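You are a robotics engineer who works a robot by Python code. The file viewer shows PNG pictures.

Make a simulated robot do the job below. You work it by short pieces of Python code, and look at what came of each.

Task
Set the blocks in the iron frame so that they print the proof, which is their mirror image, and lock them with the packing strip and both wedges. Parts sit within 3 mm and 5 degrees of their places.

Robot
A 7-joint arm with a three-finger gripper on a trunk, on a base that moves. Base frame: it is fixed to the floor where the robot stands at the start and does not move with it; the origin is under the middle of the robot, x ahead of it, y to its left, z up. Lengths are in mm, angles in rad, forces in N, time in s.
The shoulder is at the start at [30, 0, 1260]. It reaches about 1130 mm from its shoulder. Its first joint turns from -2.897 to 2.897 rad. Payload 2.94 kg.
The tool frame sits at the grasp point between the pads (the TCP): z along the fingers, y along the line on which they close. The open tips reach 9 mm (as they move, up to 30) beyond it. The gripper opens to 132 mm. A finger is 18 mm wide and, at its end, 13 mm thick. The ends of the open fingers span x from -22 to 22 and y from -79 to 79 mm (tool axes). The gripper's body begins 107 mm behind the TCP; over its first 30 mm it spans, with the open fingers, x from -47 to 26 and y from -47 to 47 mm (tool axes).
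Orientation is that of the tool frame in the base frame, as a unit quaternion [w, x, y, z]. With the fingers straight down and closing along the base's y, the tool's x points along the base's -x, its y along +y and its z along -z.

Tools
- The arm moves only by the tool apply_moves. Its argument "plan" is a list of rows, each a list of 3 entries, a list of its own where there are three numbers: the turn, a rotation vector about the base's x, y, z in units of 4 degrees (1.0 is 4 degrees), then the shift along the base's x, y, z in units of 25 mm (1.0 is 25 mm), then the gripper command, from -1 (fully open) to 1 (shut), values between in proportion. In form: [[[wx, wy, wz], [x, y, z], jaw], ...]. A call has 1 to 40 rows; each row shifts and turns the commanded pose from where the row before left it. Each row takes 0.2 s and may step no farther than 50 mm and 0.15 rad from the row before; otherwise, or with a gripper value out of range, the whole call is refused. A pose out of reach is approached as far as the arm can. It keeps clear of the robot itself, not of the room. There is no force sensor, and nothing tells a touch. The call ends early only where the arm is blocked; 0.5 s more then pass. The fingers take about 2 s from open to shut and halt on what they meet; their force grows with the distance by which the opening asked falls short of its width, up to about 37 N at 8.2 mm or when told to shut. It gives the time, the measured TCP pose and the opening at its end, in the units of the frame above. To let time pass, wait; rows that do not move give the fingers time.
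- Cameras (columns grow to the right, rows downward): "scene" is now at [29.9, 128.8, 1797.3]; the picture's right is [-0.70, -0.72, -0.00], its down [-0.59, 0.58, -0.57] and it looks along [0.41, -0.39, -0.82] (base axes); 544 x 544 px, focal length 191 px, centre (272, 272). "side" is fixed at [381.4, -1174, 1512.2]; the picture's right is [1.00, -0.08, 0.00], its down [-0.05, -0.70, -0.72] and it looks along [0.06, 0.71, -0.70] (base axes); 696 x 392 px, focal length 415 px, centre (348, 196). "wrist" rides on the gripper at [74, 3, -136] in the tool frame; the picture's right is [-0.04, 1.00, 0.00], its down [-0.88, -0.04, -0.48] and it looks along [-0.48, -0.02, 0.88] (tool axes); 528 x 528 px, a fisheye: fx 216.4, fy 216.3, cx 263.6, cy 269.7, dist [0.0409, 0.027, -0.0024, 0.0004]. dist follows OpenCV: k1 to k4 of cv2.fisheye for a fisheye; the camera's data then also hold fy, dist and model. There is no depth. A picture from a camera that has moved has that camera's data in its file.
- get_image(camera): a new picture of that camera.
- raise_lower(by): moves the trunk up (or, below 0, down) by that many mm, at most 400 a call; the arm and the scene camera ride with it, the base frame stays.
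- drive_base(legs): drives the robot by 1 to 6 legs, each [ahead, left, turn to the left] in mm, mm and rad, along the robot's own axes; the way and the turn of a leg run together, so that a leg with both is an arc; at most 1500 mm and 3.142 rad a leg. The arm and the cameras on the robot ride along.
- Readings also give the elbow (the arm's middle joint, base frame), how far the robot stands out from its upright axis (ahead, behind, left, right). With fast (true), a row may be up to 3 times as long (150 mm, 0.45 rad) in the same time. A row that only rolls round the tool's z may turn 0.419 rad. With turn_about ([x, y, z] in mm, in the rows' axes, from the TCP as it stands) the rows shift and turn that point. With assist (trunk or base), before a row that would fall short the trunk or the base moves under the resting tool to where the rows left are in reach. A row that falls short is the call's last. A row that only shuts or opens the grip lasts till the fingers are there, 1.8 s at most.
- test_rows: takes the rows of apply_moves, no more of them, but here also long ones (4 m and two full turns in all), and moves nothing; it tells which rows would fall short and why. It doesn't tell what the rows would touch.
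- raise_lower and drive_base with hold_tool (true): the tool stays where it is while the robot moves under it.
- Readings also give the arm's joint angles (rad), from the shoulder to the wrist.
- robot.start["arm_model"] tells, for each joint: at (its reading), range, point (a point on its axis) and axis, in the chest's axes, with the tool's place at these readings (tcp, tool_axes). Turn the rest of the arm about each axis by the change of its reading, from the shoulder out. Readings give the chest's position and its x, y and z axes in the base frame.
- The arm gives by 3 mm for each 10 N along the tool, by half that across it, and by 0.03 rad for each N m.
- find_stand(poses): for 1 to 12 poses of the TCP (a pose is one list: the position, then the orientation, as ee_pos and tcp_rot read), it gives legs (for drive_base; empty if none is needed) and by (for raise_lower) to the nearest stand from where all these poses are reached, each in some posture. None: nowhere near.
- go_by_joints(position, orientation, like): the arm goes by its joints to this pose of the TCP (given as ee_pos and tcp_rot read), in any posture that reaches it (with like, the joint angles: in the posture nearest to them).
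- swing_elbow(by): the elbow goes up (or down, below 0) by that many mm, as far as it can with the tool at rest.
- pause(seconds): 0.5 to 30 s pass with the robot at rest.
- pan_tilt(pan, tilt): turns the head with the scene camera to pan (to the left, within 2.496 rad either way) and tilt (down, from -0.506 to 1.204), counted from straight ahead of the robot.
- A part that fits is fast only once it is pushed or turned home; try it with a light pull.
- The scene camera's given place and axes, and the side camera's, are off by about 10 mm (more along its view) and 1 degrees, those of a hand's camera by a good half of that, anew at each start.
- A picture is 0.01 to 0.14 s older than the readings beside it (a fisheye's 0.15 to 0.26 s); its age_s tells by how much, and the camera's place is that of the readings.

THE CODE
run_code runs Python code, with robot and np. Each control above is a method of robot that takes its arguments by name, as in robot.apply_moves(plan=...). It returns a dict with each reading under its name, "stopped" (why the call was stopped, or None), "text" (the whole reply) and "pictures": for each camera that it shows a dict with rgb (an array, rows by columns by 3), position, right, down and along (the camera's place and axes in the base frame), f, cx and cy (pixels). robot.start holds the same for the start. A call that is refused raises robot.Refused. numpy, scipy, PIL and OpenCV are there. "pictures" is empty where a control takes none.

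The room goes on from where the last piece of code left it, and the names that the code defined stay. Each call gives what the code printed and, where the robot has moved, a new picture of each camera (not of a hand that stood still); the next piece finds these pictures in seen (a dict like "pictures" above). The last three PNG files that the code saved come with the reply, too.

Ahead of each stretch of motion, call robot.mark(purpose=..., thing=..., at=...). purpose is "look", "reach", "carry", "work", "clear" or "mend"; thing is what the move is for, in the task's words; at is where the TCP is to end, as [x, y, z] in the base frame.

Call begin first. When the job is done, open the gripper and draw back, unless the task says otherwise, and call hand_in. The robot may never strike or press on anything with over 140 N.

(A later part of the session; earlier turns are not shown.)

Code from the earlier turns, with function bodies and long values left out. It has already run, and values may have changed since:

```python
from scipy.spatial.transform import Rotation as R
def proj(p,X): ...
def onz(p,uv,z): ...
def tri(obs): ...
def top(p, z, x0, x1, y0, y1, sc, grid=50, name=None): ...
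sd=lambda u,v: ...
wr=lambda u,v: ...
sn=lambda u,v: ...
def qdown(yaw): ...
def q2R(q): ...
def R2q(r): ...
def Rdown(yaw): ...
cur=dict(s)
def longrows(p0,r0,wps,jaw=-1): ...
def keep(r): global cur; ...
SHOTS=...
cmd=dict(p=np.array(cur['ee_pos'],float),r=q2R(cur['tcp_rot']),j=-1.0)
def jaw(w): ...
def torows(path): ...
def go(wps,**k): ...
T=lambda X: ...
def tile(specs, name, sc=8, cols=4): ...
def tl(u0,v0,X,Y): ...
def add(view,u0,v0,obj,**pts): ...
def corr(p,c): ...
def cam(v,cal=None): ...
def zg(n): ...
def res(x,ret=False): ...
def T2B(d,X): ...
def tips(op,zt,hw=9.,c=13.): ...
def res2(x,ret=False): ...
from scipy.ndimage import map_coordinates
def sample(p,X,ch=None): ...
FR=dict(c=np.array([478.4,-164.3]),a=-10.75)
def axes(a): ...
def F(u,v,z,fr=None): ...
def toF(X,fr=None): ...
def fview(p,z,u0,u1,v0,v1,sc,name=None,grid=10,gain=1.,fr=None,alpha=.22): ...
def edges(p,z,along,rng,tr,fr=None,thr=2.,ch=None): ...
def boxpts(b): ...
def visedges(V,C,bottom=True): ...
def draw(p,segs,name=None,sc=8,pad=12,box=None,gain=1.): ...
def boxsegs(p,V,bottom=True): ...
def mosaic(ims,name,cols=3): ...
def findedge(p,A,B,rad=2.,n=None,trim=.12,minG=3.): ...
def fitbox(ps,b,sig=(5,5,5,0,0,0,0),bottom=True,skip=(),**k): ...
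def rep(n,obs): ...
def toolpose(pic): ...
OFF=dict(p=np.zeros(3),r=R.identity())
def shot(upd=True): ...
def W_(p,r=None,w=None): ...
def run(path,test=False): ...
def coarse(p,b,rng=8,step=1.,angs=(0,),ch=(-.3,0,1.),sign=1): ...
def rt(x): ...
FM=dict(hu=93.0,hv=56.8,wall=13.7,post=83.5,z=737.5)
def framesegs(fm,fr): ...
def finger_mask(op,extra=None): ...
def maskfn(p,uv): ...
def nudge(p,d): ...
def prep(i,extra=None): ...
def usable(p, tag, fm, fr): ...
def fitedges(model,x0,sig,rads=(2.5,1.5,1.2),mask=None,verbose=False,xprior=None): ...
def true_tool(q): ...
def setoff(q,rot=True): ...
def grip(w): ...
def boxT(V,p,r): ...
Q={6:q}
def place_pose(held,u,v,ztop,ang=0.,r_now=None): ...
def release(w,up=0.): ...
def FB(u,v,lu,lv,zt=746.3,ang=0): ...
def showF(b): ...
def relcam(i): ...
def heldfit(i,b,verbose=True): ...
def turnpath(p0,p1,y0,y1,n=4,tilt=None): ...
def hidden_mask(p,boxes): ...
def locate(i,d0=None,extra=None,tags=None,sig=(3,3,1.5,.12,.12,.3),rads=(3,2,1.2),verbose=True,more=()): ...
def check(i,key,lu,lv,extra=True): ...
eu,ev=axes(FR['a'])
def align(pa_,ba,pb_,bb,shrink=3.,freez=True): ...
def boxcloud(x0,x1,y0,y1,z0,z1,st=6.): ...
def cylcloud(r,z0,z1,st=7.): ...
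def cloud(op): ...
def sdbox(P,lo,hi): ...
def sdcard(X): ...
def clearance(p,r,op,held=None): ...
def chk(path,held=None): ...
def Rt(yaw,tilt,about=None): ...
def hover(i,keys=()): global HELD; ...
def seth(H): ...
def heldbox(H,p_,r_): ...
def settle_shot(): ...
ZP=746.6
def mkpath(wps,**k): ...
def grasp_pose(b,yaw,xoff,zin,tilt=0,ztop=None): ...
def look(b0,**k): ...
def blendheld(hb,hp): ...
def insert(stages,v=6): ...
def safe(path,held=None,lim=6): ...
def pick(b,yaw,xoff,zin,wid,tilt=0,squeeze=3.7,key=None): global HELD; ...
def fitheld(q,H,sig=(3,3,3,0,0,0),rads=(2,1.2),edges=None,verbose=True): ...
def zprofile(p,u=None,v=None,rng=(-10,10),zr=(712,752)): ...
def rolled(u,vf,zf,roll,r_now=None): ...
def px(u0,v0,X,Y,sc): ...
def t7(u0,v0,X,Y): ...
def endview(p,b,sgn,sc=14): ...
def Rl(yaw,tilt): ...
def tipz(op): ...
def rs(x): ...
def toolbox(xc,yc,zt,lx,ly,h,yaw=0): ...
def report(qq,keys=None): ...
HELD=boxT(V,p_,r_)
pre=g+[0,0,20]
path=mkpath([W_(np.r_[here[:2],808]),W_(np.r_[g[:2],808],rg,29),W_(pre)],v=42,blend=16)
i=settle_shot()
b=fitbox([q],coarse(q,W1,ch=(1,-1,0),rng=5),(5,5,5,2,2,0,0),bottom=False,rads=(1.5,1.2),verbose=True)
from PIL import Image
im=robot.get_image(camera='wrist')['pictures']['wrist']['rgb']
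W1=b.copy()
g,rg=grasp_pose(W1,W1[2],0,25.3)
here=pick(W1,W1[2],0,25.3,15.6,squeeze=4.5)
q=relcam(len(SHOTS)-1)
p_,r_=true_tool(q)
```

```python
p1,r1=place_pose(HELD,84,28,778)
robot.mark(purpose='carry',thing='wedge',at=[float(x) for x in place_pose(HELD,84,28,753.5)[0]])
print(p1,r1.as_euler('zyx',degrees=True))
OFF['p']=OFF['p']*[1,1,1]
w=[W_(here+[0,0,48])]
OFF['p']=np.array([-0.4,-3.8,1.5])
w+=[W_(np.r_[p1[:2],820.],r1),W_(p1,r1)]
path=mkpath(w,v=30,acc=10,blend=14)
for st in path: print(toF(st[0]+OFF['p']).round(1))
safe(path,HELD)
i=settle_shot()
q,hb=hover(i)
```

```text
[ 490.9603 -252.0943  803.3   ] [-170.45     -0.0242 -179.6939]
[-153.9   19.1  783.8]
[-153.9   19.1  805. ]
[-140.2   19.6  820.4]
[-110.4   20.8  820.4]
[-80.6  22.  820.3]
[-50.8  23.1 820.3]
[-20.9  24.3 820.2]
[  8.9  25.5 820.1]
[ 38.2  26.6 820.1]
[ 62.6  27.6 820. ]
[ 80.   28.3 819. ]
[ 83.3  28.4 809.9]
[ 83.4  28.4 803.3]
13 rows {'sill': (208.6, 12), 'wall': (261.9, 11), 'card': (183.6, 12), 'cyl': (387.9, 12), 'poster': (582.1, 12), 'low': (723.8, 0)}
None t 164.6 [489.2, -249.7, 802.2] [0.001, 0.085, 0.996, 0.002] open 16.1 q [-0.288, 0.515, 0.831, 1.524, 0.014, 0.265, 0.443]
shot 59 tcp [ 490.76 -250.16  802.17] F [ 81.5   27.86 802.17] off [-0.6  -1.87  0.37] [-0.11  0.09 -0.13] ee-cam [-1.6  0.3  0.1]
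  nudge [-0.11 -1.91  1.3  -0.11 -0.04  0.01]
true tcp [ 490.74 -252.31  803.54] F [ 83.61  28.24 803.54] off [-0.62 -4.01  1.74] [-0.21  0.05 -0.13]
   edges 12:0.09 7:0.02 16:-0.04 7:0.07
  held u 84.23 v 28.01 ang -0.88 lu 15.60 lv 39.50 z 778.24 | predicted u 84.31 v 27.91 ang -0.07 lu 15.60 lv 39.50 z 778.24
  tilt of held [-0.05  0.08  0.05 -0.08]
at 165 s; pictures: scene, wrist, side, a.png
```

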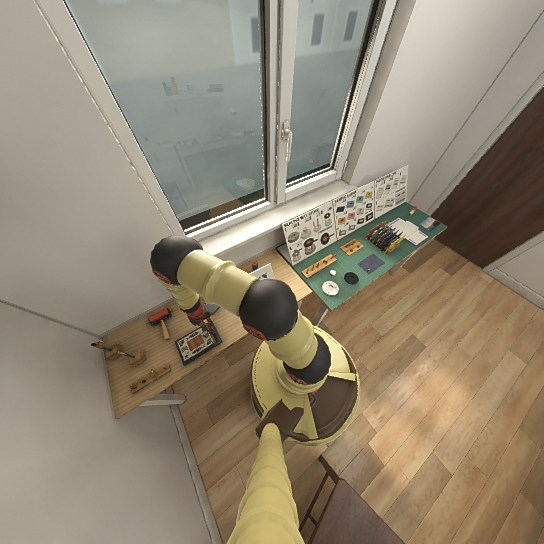

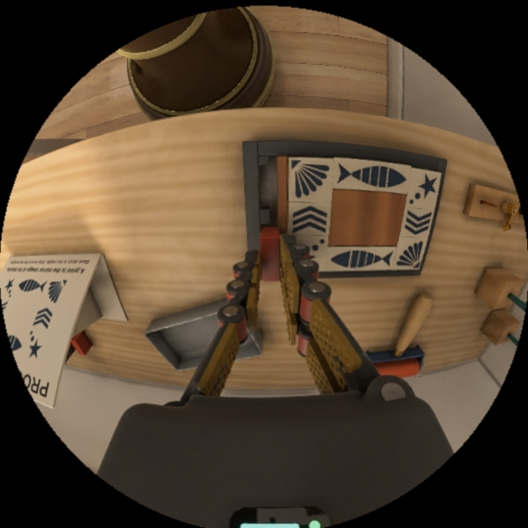

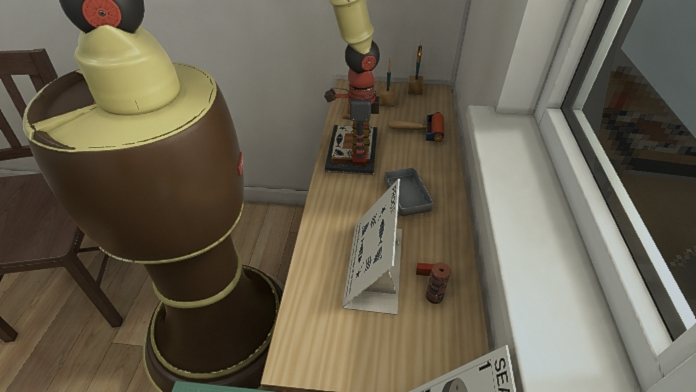

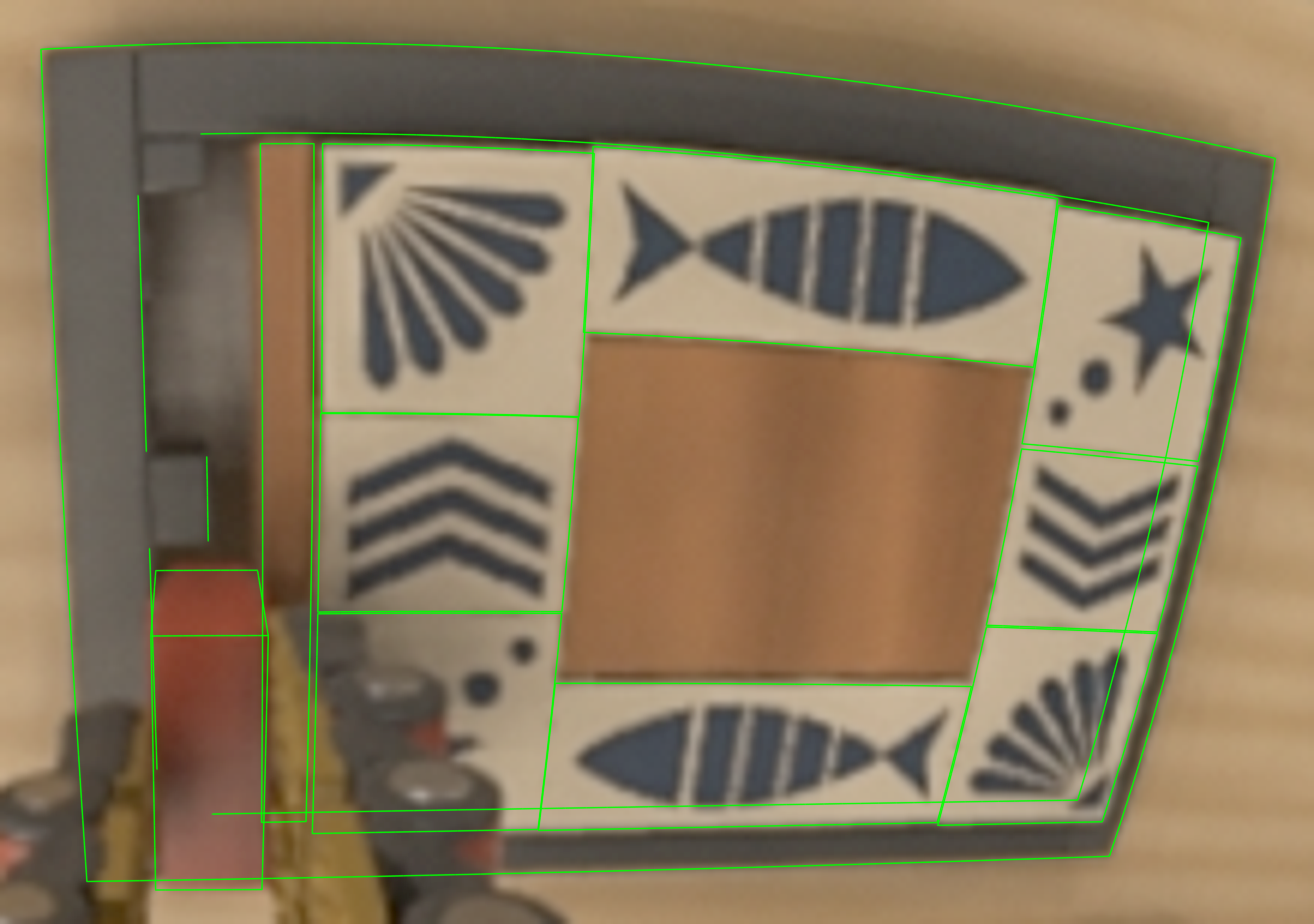

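```python
import matplotlib
```

```text
Traceback (most recent call last):
  File "code84", line 1, in <module>
    import matplotlib
ModuleNotFoundError: No module named 'matplotlib'
at 165 s; pictures: none, as the robot has not moved
```

```python
q=Q[59]
print('cam',toF(q['position']))
def prof(q,P):
    uv=proj(q,P); return np.stack([map_coordinates(q['rgb'][...,c].astype(float),[uv[...,1],uv[...,0]],order=1) for c in range(3)],-1)
us=np.arange(62,99,.5)
for z,vs in [(744,(-42,-30)),(744,(-25,-12)),(744,(-5,5))]:
    P=np.array([[F(u,v,z) for u in us] for v in np.linspace(*vs,8)]); pr=prof(q,P).mean(0)
    print(vs); print(' '.join('%.1f:%d/%d'%(u,a[0],a[2]) for u,a in zip(us,pr)))
report(dict(q,mask=None),['BR','Fn','TL','BL'])
V,x=fitheld(q,HELD,sig=(2,2,0,0,0,2)); print(x, toF(V).round(1))
```

```text
cam [ 85.595  -51.8841 940.6636]
(-42, -30)
62.0:179/125 62.5:177/122 63.0:176/120 63.5:175/119 64.0:174/118 64.5:174/119 65.0:168/112 65.5:159/103 66.0:140/84 66.5:122/64 67.0:106/46 67.5:100/36 68.0:100/32 68.5:111/39 69.0:124/48 69.5:126/48 70.0:128/48 70.5:126/47 71.0:126/46 71.5:127/47 72.0:126/48 72.5:126/48 73.0:126/48 73.5:125/49 74.0:124/50 74.5:121/50 75.0:116/49 75.5:108/48 76.0:98/47 76.5:96/53 77.0:94/59 77.5:93/63 78.0:92/66 78.5:91/67 79.0:90/67 79.5:88/67 80.0:88/67 80.5:87/66 81.0:87/66 81.5:87/66 82.0:87/66 82.5:87/66 83.0:86/65 83.5:84/64 84.0:83/63 84.5:81/61 85.0:78/59 85.5:75/56 86.0:72/54 86.5:69/51 87.0:66/48 87.5:63/45 88.0:60/43 88.5:57/40 89.0:55/38 89.5:52/36 90.0:50/34 90.5:48/33 91.0:47/32 91.5:48/33 92.0:48/35 92.5:51/38 93.0:57/44 93.5:64/52 94.0:68/56 94.5:71/59 95.0:72/60 95.5:72/60 96.0:72/60 96.5:73/60 97.0:73/60 97.5:73/61 98.0:74/61 98.5:74/61
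(-25, -12)
62.0:164/111 62.5:165/111 63.0:166/112 63.5:167/112 64.0:169/114 64.5:170/116 65.0:167/114 65.5:153/101 66.0:124/72 66.5:102/49 67.0:85/29 67.5:89/29 68.0:99/34 68.5:110/40 69.0:119/45 69.5:121/45 70.0:122/45 70.5:120/44 71.0:119/43 71.5:119/43 72.0:118/43 72.5:118/44 73.0:118/44 73.5:117/45 74.0:116/46 74.5:112/47 75.0:105/45 75.5:96/43 76.0:86/41 76.5:81/43 77.0:76/45 77.5:73/46 78.0:70/47 78.5:69/48 79.0:68/48 79.5:69/49 80.0:69/49 80.5:70/50 81.0:71/51 81.5:72/52 82.0:73/53 82.5:73/53 83.0:73/53 83.5:73/53 84.0:71/53 84.5:70/52 85.0:69/50 85.5:67/49 86.0:65/48 86.5:64/47 87.0:63/46 87.5:63/45 88.0:62/45 88.5:61/44 89.0:59/43 89.5:58/42 90.0:55/40 90.5:52/37 91.0:49/34 91.5:45/31 92.0:44/31 92.5:47/34 93.0:56/43 93.5:64/51 94.0:69/55 94.5:71/58 95.0:72/59 95.5:72/59 96.0:73/59 96.5:73/59 97.0:73/59 97.5:74/60 98.0:74/60 98.5:75/61
(-5, 5)
62.0:105/74 62.5:117/81 63.0:125/86 63.5:128/87 64.0:130/87 64.5:128/84 65.0:124/79 65.5:114/68 66.0:103/56 66.5:93/44 67.0:84/34 67.5:82/29 68.0:82/27 68.5:85/28 69.0:88/30 69.5:90/31 70.0:90/31 70.5:90/31 71.0:90/31 71.5:90/31 72.0:90/31 72.5:90/31 73.0:89/31 73.5:89/31 74.0:89/33 74.5:87/34 75.0:81/33 75.5:74/30 76.0:64/26 76.5:56/22 77.0:48/18 77.5:43/16 78.0:38/14 78.5:37/15 79.0:37/15 79.5:36/15 80.0:36/15 80.5:36/15 81.0:35/15 81.5:35/16 82.0:35/17 82.5:36/20 83.0:39/24 83.5:44/30 84.0:49/36 84.5:54/42 85.0:56/44 85.5:57/45 86.0:57/45 86.5:57/45 87.0:57/45 87.5:58/46 88.0:59/46 88.5:60/47 89.0:60/48 89.5:61/48 90.0:62/49 90.5:62/49 91.0:61/48 91.5:59/46 92.0:55/43 92.5:54/42 93.0:55/43 93.5:60/48 94.0:65/52 94.5:69/55 95.0:71/57 95.5:71/57 96.0:72/58 96.5:72/58 97.0:73/59 97.5:74/59 98.0:74/59 98.5:75/60
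BR u 46.25 v -35.43 ang 0.72 lu 3
Fn u -13.08 v -42.52 ang 90.24 lu
TL u -73.50 v 37.00 ang 0.44 lu 3
BL u -73.21 v -35.46 ang -0.50 lu
   edges 14:0.26 7:-0.04 15:-0.01 7:0.32 4:0.33 6:-0.91 4:-0.79
[-0.0325  0.0263  0.      0.      0.      0.1054] [[ 92.1   8.1 778.2]
 [ 92.1  47.6 778.3]
 [ 76.5  47.6 778.3]
 [ 76.5   8.1 778.2]
 [ 92.2   8.2 749.2]
 [ 92.1  47.7 749.3]
 [ 76.5  47.7 749.3]
 [ 76.6   8.2 749.2]]
at 165 s; pictures: none, as the robot has not moved
```

```python
p_,r_=true_tool(q)
hb2=hb.copy(); hb2[2]=FR['a']-0.5
HELD=boxT(boxpts(hb2),p_,r_)
insert([(84.3,28.1,768.3)],v=8)
i=settle_shot()
q,hb=check(i,None,0,0)
def vprof(q,z,ur,vs):
    P=np.array([[F(u,v,z) for v in vs] for u in np.linspace(*ur,8)]); pr=prof(q,P).mean(0)
    print(' '.join('%.1f:%d/%d'%(v,a[0],a[2]) for v,a in zip(vs,pr)))
vprof(Q[59],737.5,(86,90),np.arange(-12,14,.5))
vprof(q,737.5,(86,90),np.arange(-12,14,.5))
vprof(q,737.5,(86,90),np.arange(-54,-44,.5))
segs=[(A,B) for A,B,t in framesegs(FM,FR)]+boxsegs(q,boxpts(hb))+[(F(83.5,v,737.5),F(93,v,737.5)) for v in (-48.8,-7.3,7.3)]
draw(q,segs,'a.png',sc=8,box=(225,130,325,300),gain=1.6)
draw(q,segs[:1],'b.png',sc=12,box=(240,190,305,290),gain=1.7)
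```

```text
None t 166.1 [488.1, -251.8, 792.1] [0.001, 0.079, 0.997, 0.001] open 16.1 q [-0.288, 0.538, 0.834, 1.508, 0.012, 0.253, 0.435]
shot 60 tcp [ 490.05 -251.37  792.45] F [ 82.82  27.38 792.45] off [-1.38 -2.99  0.59] [-0.09  0.1  -0.19] ee-cam [-1.8 -0.3 -0.2]
  nudge [ 0.77 -1.31  0.28 -0.08 -0.04  0.05]
  tcp F [ 84.06  28.51 792.8 ] extra off [ 0.11 -0.41 -0.8 ] [ 0.04  0.01 -0.02]
  held u 84.65 v 28.41 ang 0.09 lu 15.60 lv 39.50 z 767.50 | predicted u 84.66 v 28.28 ang -0.02 lu 15.60 lv 39.50 z 767.50
-12.0:47/32 -11.5:45/30 -11.0:42/28 -10.5:39/25 -10.0:35/22 -9.5:31/18 -9.0:28/15 -8.5:26/14 -8.0:28/17 -7.5:33/22 -7.0:41/31 -6.5:49/38 -6.0:54/43 -5.5:58/46 -5.0:58/47 -4.5:59/47 -4.0:58/46 -3.5:58/46 -3.0:58/46 -2.5:58/47 -2.0:59/47 -1.5:60/48 -1.0:60/48 -0.5:60/48 0.0:60/48 0.5:60/48 1.0:60/48 1.5:60/48 2.0:60/48 2.5:60/48 3.0:60/47 3.5:60/47 4.0:60/48 4.5:60/48 5.0:60/48 5.5:60/48 6.0:60/47 6.5:58/44 7.0:54/38 7.5:48/31 8.0:41/22 8.5:37/17 9.0:37/14 9.5:39/13 10.0:44/13 10.5:51/15 11.0:61/19 11.5:69/21 12.0:76/23 12.5:82/24 13.0:87/24 13.5:92/24
-12.0:43/28 -11.5:41/27 -11.0:38/25 -10.5:35/22 -10.0:29/17 -9.5:24/13 -9.0:20/10 -8.5:20/10 -8.0:22/13 -7.5:29/21 -7.0:39/31 -6.5:45/36 -6.0:51/41 -5.5:52/42 -5.0:53/43 -4.5:54/43 -4.0:54/43 -3.5:54/43 -3.0:54/44 -2.5:55/44 -2.0:55/44 -1.5:55/44 -1.0:55/44 -0.5:55/44 0.0:54/44 0.5:54/43 1.0:53/43 1.5:52/42 2.0:52/41 2.5:51/40 3.0:51/40 3.5:50/40 4.0:49/39 4.5:49/38 5.0:48/37 5.5:47/36 6.0:46/33 6.5:45/30 7.0:44/24 7.5:46/20 8.0:50/18 8.5:55/17 9.0:61/16 9.5:66/16 10.0:70/17 10.5:74/17 11.0:77/18 11.5:80/18 12.0:82/18 12.5:83/18 13.0:85/18 13.5:87/19
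-54.0:60/50 -53.5:61/50 -53.0:61/50 -52.5:61/51 -52.0:61/51 -51.5:62/52 -51.0:63/53 -50.5:64/53 -50.0:65/54 -49.5:66/54 -49.0:55/43 -48.5:47/34 -48.0:44/31 -47.5:45/31 -47.0:47/33 -46.5:48/33 -46.0:48/33 -45.5:48/33 -45.0:47/32 -44.5:47/32
at 167 s; pictures: scene, wrist, side, a.png, b.png
```

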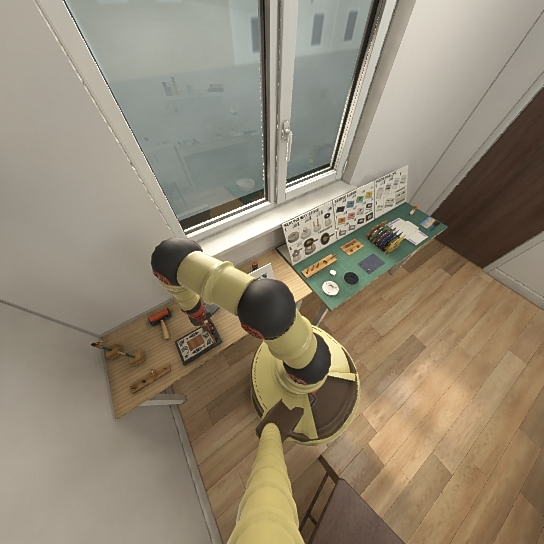

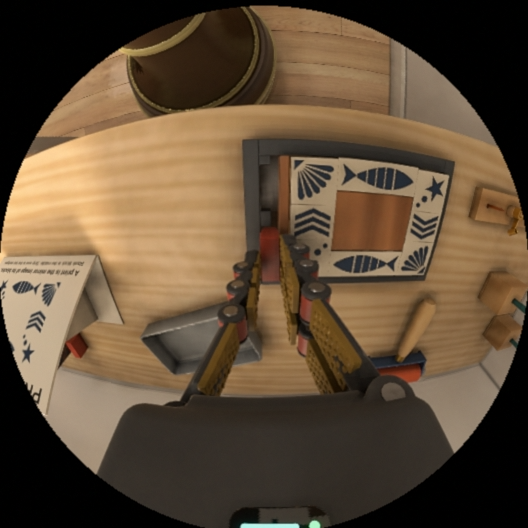

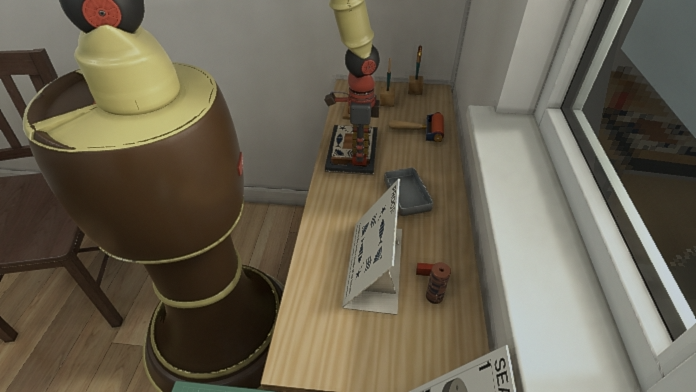

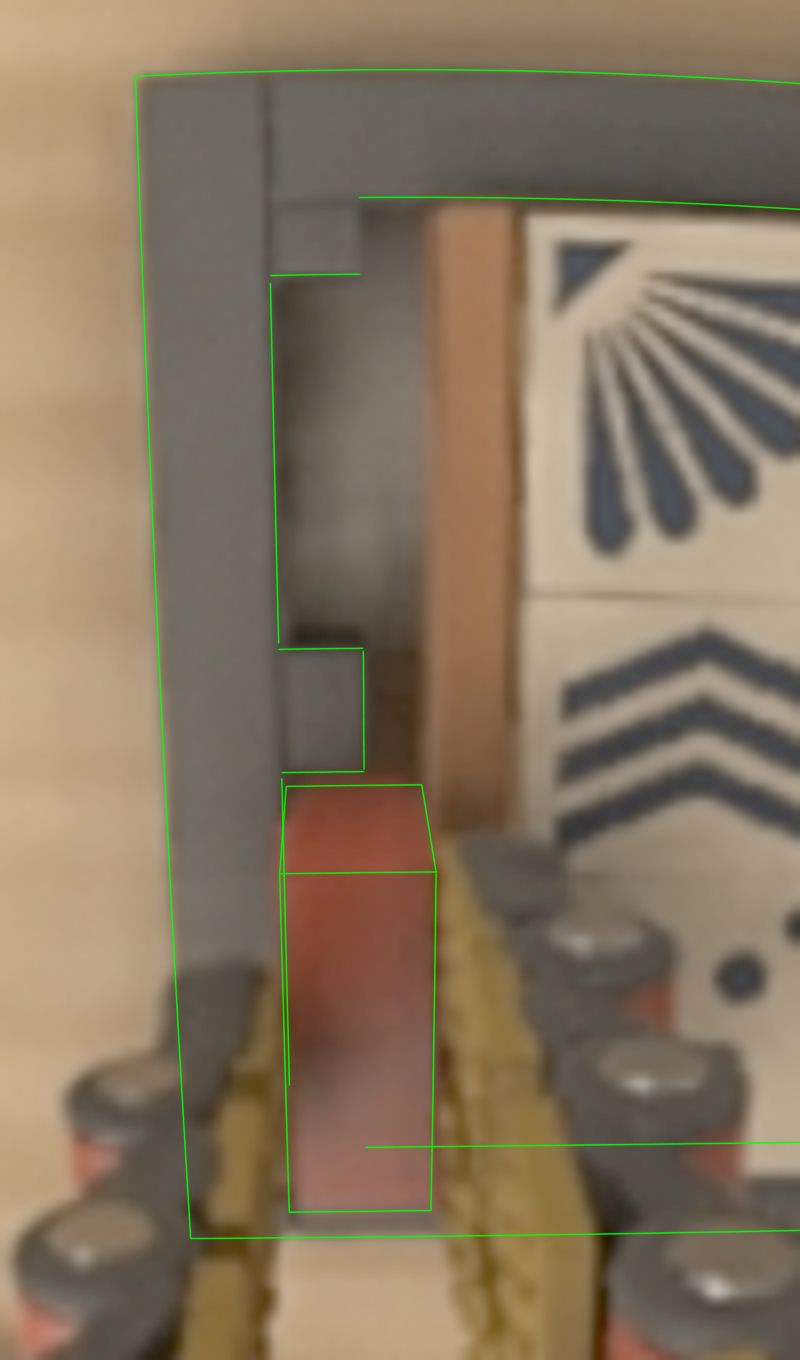

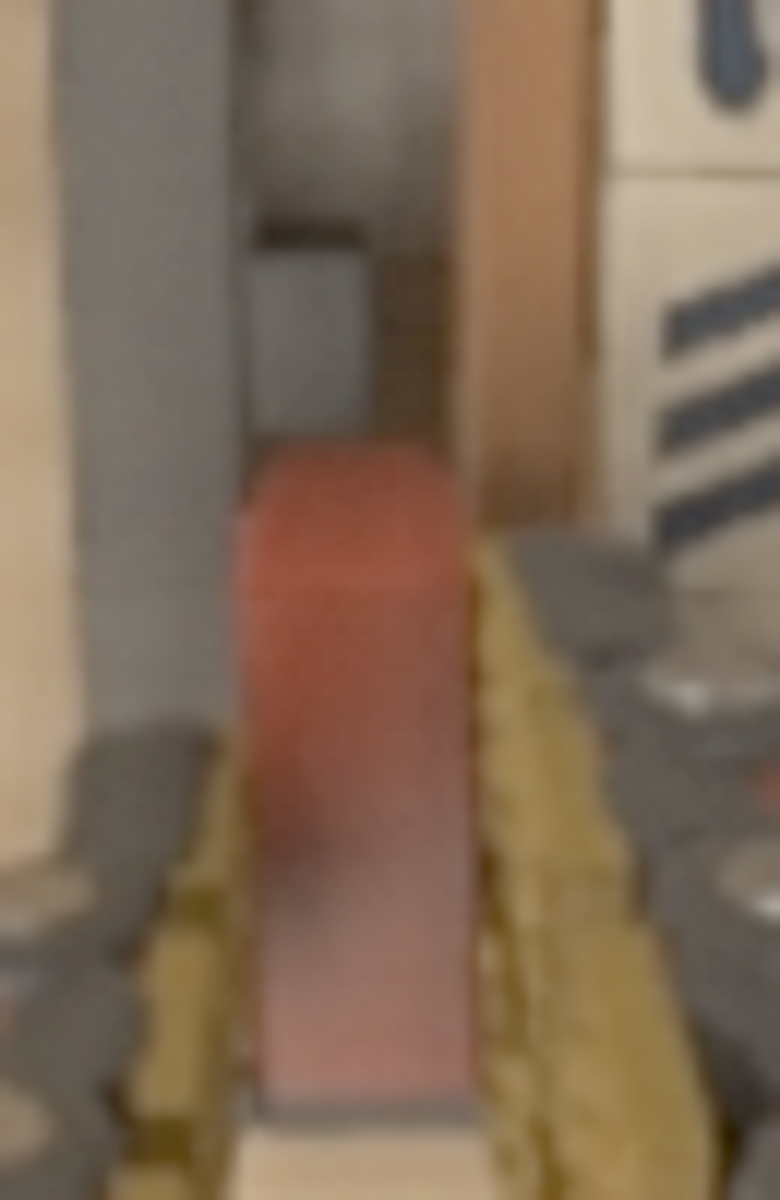

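```python
insert([(84.0,28.0,762.3)],v=5)
i=settle_shot()
q,hb=check(i,None,0,0)
segs=[(A,B) for A,B,t in framesegs(FM,FR)]+boxsegs(q,boxpts(hb))
draw(q,segs[:1],'b.png',sc=12,box=(240,190,305,290),gain=1.7); print(cur['opening'])
```

```text
None t 167.2 [490.2, -251.2, 789.6] [-0.002, 0.08, 0.997, 0.001] open 16.1 q [-0.288, 0.548, 0.831, 1.497, 0.017, 0.262, 0.431]
shot 61 tcp [ 491.79 -250.1   790.06] F [ 81.25  28.86 790.06] off [ 0.41 -2.04  4.2 ] [-0.12  0.18 -0.1 ] ee-cam [-1.7 -0.8 -0.5]
  nudge [ 0.07 -1.2   0.54 -0.15 -0.04 -0.04]
  tcp F [ 82.81  29.33 790.7 ] extra off [1.2  0.36 3.1 ] [-0.06  0.08 -0.01]
  held u 83.40 v 29.15 ang 0.21 lu 15.60 lv 39.50 z 765.40 | predicted u 83.46 v 29.08 ang -0.01 lu 15.60 lv 39.50 z 765.40
16.1
at 168 s; pictures: scene, wrist, side, b.png
```

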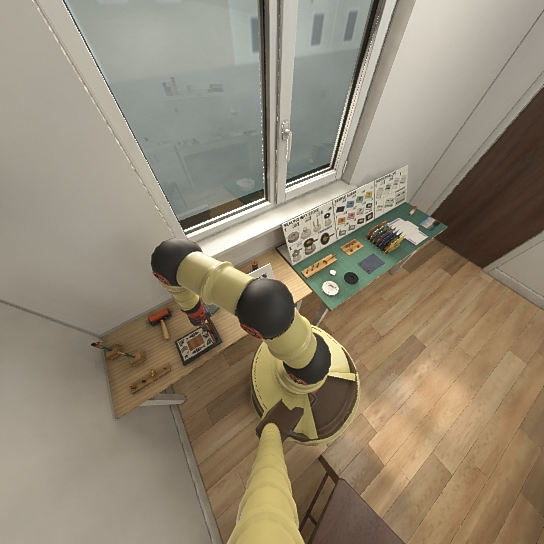

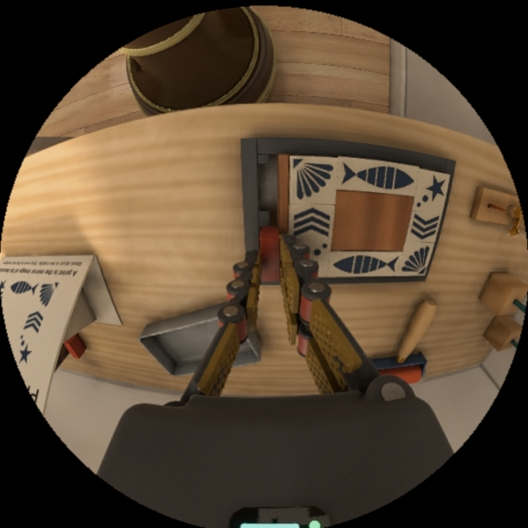

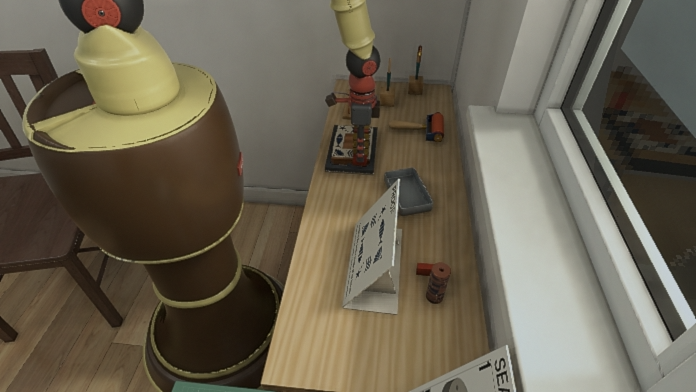

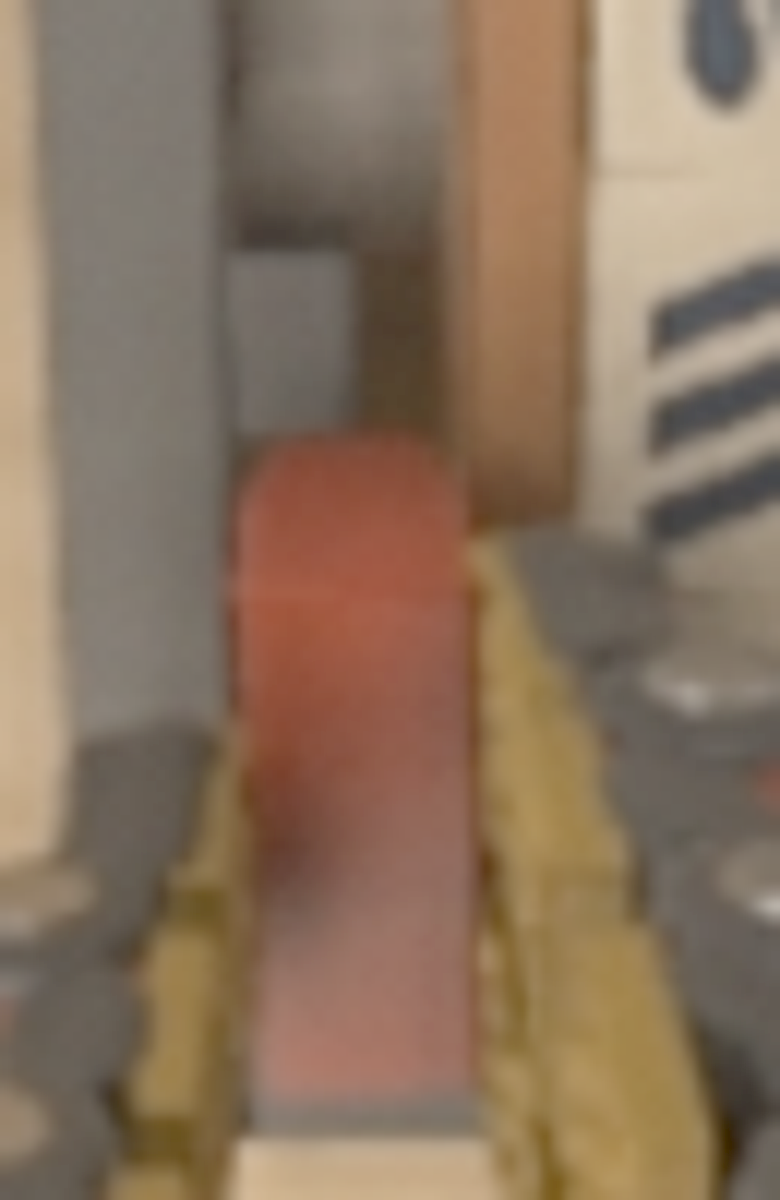

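```python
ims=[]
for k in (58,59,60,61):
    a=SHOTS[k]['pic']['rgb'].astype(float)
    ims.append(np.array(Image.fromarray(np.clip(255*(a[205:290,252:290]/255)**(1/1.6),0,255).astype(np.uint8)).resize((38*10,85*10),Image.BICUBIC)))
    col=a[218:286,266:273].mean(1)
    print(k,' '.join('%d:%d/%d'%(218+j,c[0],c[1]) for j,c in enumerate(col) if j<30 or j>56))
Image.fromarray(np.hstack(ims)).save('a.png')
for k in (59,60,61):
    q=Q[k]; print(k,toF(q['position']).round(2), [proj(q,F(87,v,737.5)[None])[0].round(2) for v in (-48.8,-7.3,7.3,8.3)])
```

```text
58 218:93/69 219:92/69 220:93/70 221:96/72 222:96/72 223:92/69 224:87/65 225:85/64 226:85/63 227:69/43 228:62/31 229:64/28 230:68/30 231:71/31 232:75/33 233:80/35 234:83/35 235:88/37 236:90/37 237:93/37 238:94/36 239:92/36 240:90/36 241:89/35 242:88/35 243:86/36 244:85/37 245:84/37 246:83/37 247:82/38 275:102/60 276:105/61 277:107/62 278:110/64 279:111/65 280:117/74 281:130/92 282:141/108 283:143/112 284:142/112 285:145/115
59 218:47/40 219:47/41 220:47/40 221:47/40 222:46/39 223:43/34 224:38/27 225:40/25 226:50/26 227:72/34 228:85/35 229:92/36 230:96/37 231:99/37 232:103/39 233:107/40 234:109/41 235:111/42 236:114/43 237:116/44 238:114/44 239:106/38 240:102/38 241:100/38 242:99/38 243:98/38 244:97/37 245:96/38 246:94/38 247:93/38 275:118/69 276:120/69 277:122/69 278:124/70 279:125/72 280:132/81 281:145/101 282:156/117 283:157/122 284:159/124 285:164/129
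60 218:44/38 219:43/36 220:43/36 221:42/35 222:41/34 223:40/33 224:39/32 225:40/30 226:44/26 227:57/27 228:66/27 229:74/28 230:79/29 231:83/31 232:87/32 233:91/33 234:94/35 235:97/35 236:102/37 237:106/39 238:105/39 239:99/36 240:95/36 241:94/36 242:92/35 243:92/35 244:92/35 245:91/35 246:90/35 247:89/36 275:110/65 276:111/64 277:114/65 278:115/66 279:116/68 280:109/68 281:92/63 282:76/59 283:77/64 284:102/83 285:132/106
61 218:48/39 219:47/38 220:47/38 221:45/37 222:44/36 223:43/34 224:45/34 225:50/31 226:62/30 227:76/33 228:84/33 229:89/34 230:93/35 231:97/36 232:101/38 233:105/39 234:109/41 235:112/42 236:114/42 237:117/43 238:119/43 239:121/44 240:122/46 241:121/46 242:119/45 243:117/45 244:113/44 245:109/42 246:107/42 247:103/41 275:121/69 276:124/69 277:126/70 278:129/71 279:128/73 280:121/74 281:104/72 282:88/71 283:82/69 284:96/80 285:144/119
59 [ 85.59 -51.88 940.66] [array([264.2 , 163.98]), array([265.25, 208.35]), array([265.59, 223.05]), array([265.61, 224.04])]
60 [ 86.81 -51.56 929.95] [array([265.37, 163.82]), array([266.02, 210.58]), array([266.22, 225.99]), array([266.23, 227.03])]
61 [ 85.31 -50.61 927.92] [array([263.98, 162.96]), array([264.71, 210.26]), array([264.95, 225.86]), array([264.96, 226.9 ])]
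at 168 s; pictures: a.png
```

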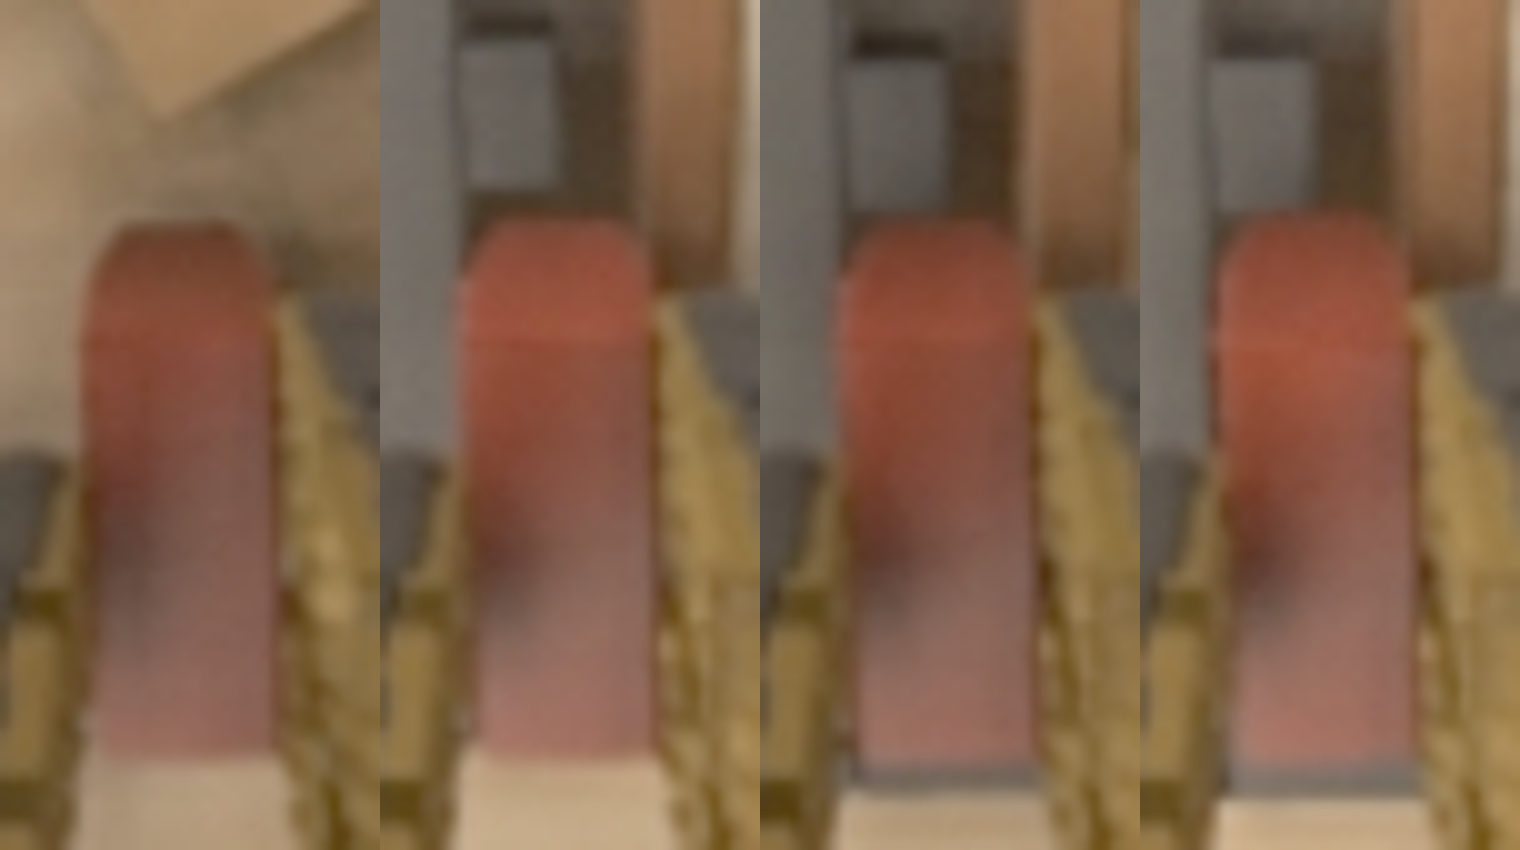

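```python
robot.mark(purpose='mend',thing='wedge',at=[float(x) for x in place_pose(HELD,84.2,28.8,766.8)[0]])
insert([(84.2,28.8,766.8)],v=5)
i=settle_shot()
q,hb=check(i,None,0,0)
def strip_ims(ks,name='a.png'):
    ims=[]
    for k in ks:
        a=SHOTS[k]['pic']['rgb'].astype(float)
        ims.append(np.array(Image.fromarray(np.clip(255*(a[205:290,252:290]/255)**(1/1.6),0,255).astype(np.uint8)).resize((38*10,85*10),Image.BICUBIC)))
    Image.fromarray(np.hstack(ims)).save(name)
    col=a[218:286,266:273].mean(1)
    print(k,' '.join('%d:%d/%d'%(218+j,c[0],c[1]) for j,c in enumerate(col) if j<30 or j>56))
    q=Q[k]; print(k,toF(q['position']).round(2), [proj(q,F(87,v,737.5)[None])[0].round(2) for v in (-48.8,-7.3,7.3,8.3)])
strip_ims([59,60,61,i])
```

```text
None t 168.8 [491.5, -250.8, 790.7] [0.001, 0.08, 0.997, 0.002] open 16.1 q [-0.288, 0.541, 0.834, 1.506, 0.014, 0.253, 0.436]
shot 62 tcp [ 490.07 -250.73  791.57] F [ 82.19  27.29 791.57] off [-2.07 -2.32  1.21] [-0.13  0.1  -0.18] ee-cam [ 1.5  0.  -0.9]
  nudge [ 1.38 -1.43  0.11 -0.07 -0.03  0.05]
  tcp F [ 83.41  29.   791.73] extra off [ 0.01  0.17 -0.37] [0.01 0.01 0.  ]
  held u 84.05 v 28.98 ang 0.72 lu 15.60 lv 39.50 z 766.43 | predicted u 84.02 v 28.78 ang 0.00 lu 15.60 lv 39.50 z 766.43
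62 218:43/37 219:42/35 220:42/35 221:41/34 222:39/32 223:38/30 224:39/29 225:45/28 226:57/28 227:69/28 228:75/27 229:79/28 230:83/29 231:86/31 232:90/32 233:93/33 234:97/36 235:99/37 236:102/38 237:104/38 238:107/38 239:110/40 240:110/40 241:109/40 242:107/39 243:104/39 244:101/39 245:97/38 246:95/37 247:93/36 275:109/61 276:111/62 277:113/62 278:114/63 279:114/65 280:109/67 281:93/64 282:77/61 283:77/64 284:99/81 285:134/109
62 [ 86.13 -51.06 928.88] [array([264.65, 163.26]), array([265.33, 210.31]), array([265.54, 225.83]), array([265.55, 226.86])]
at 169 s; pictures: scene, wrist, side, a.png
```

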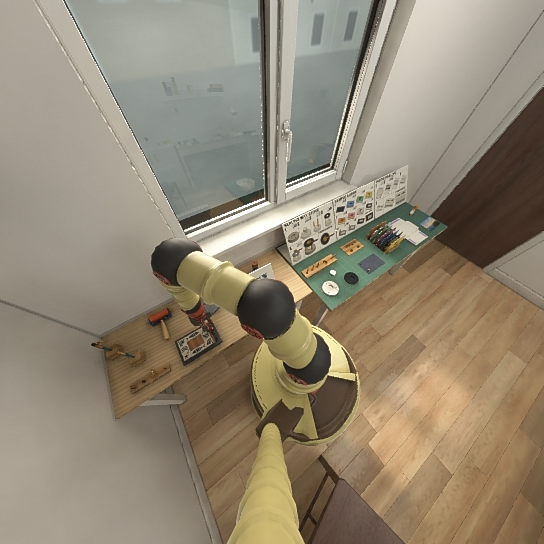

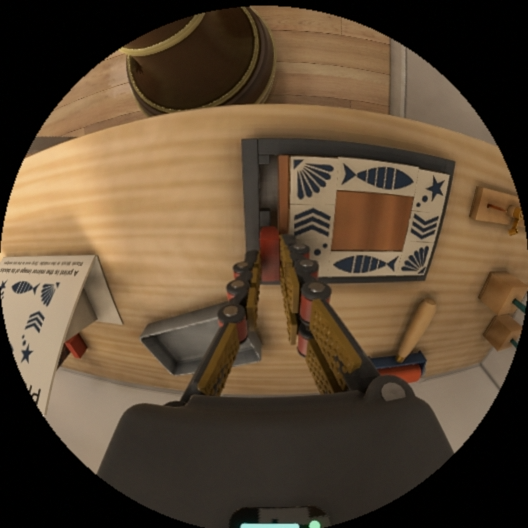

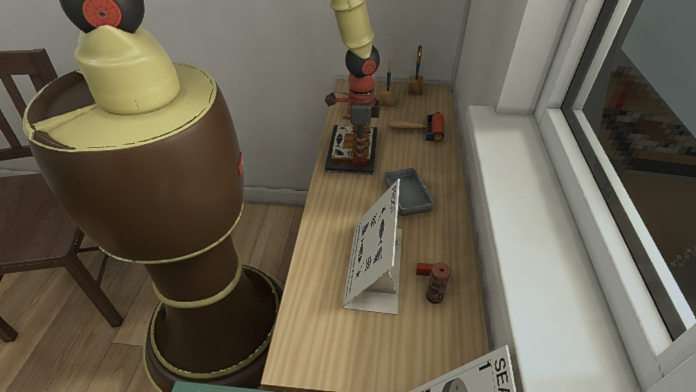

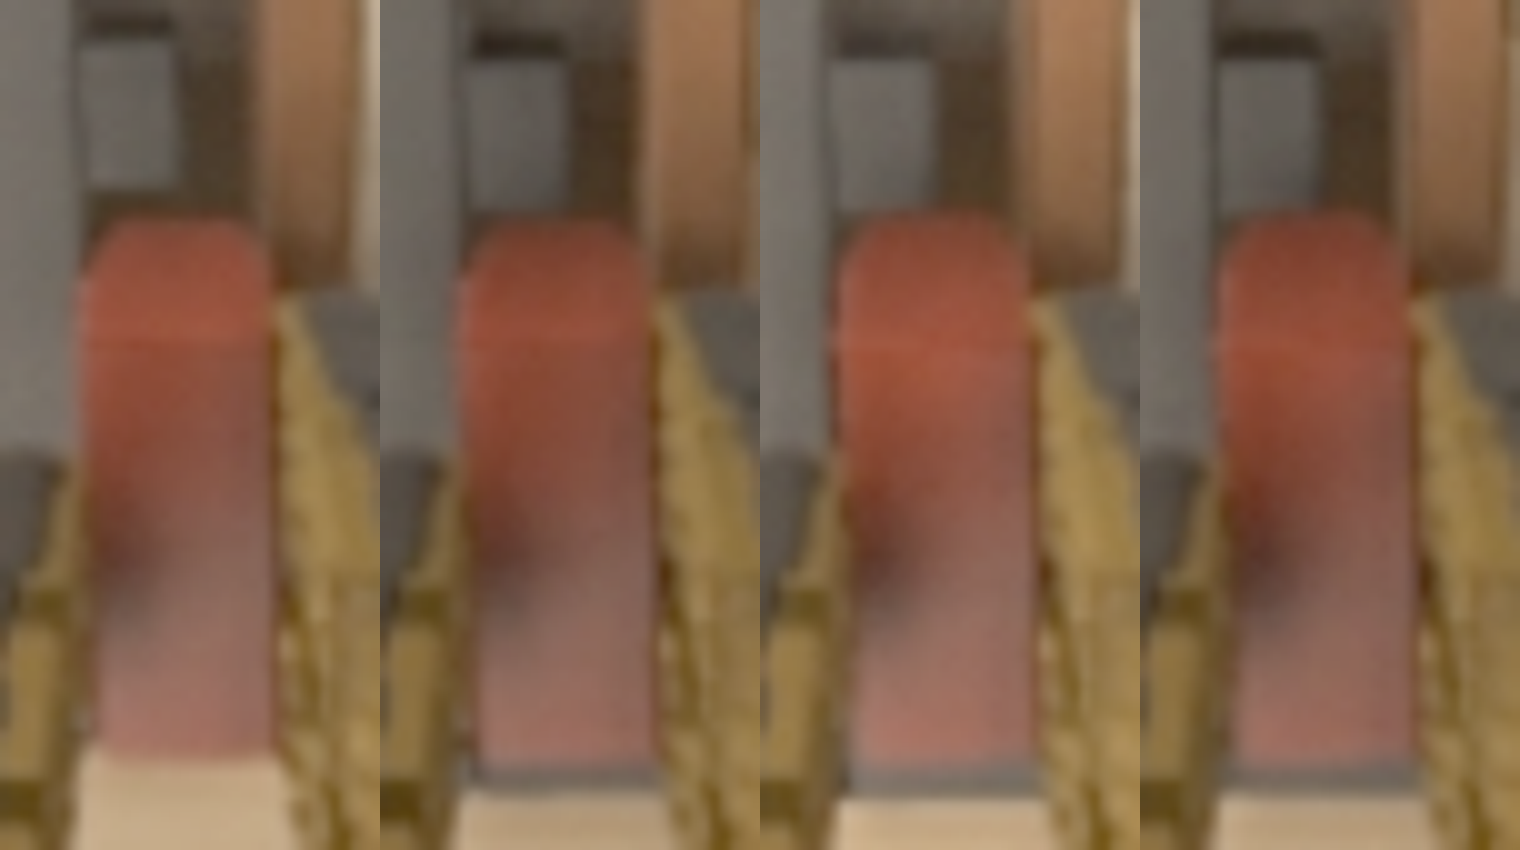

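```python
robot.mark(purpose='carry',thing='wedge',at=[float(x) for x in place_pose(HELD,84.2,29.5,755)[0]])
p0=cmd['p'].copy()
path=[(p0+ev*0.5,cmd['r'],cmd['j']),(p0+ev*1.0,cmd['r'],cmd['j']),(p0+ev*1.0+[0,0,-1.5],cmd['r'],cmd['j']),(p0+ev*1.0+[0,0,-3.2],cmd['r'],cmd['j']),(p0+ev*0.9+[0,0,-5.0],cmd['r'],cmd['j'])]
run(path)
i=settle_shot()
q,hb=check(i,None,0,0)
strip_ims([60,61,62,i])
```

```text
None t 170.6 [492.3, -249.7, 786.3] [0.0, 0.08, 0.997, 0.002] open 16.1 q [-0.288, 0.553, 0.834, 1.496, 0.012, 0.25, 0.436]
shot 63 tcp [ 491.79 -250.5   785.54] F [ 81.64  28.93 785.54] off [-1.23 -1.92  0.17] [-0.13  0.04 -0.22] ee-cam [0.4 0.9 1.1]
  nudge [ 0.42 -1.11  1.54 -0.2  -0.02  0.1 ]
  tcp F [ 82.97  29.68 787.15] extra off [-0.12  0.65  0.05] [-0.12 -0.04  0.  ]
  held u 83.62 v 29.56 ang 0.16 lu 15.60 lv 39.50 z 761.85 | predicted u 83.64 v 29.48 ang 0.00 lu 15.60 lv 39.50 z 761.85
63 218:41/35 219:40/33 220:40/33 221:40/33 222:38/32 223:38/31 224:37/29 225:39/27 226:46/26 227:53/23 228:60/21 229:67/23 230:72/26 231:76/27 232:81/29 233:85/31 234:90/32 235:94/34 236:97/35 237:99/35 238:103/37 239:109/40 240:110/41 241:110/41 242:107/40 243:105/40 244:103/39 245:99/38 246:96/37 247:94/37 275:113/63 276:115/63 277:117/64 278:119/65 279:119/67 280:111/68 281:95/66 282:79/63 283:73/63 284:71/63 285:78/66
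63 [ 85.4  -50.56 924.21] [array([264.2 , 162.45]), array([264.92, 210.67]), array([265.15, 226.54]), array([265.16, 227.6 ])]
at 171 s; pictures: scene, wrist, side, a.png
```

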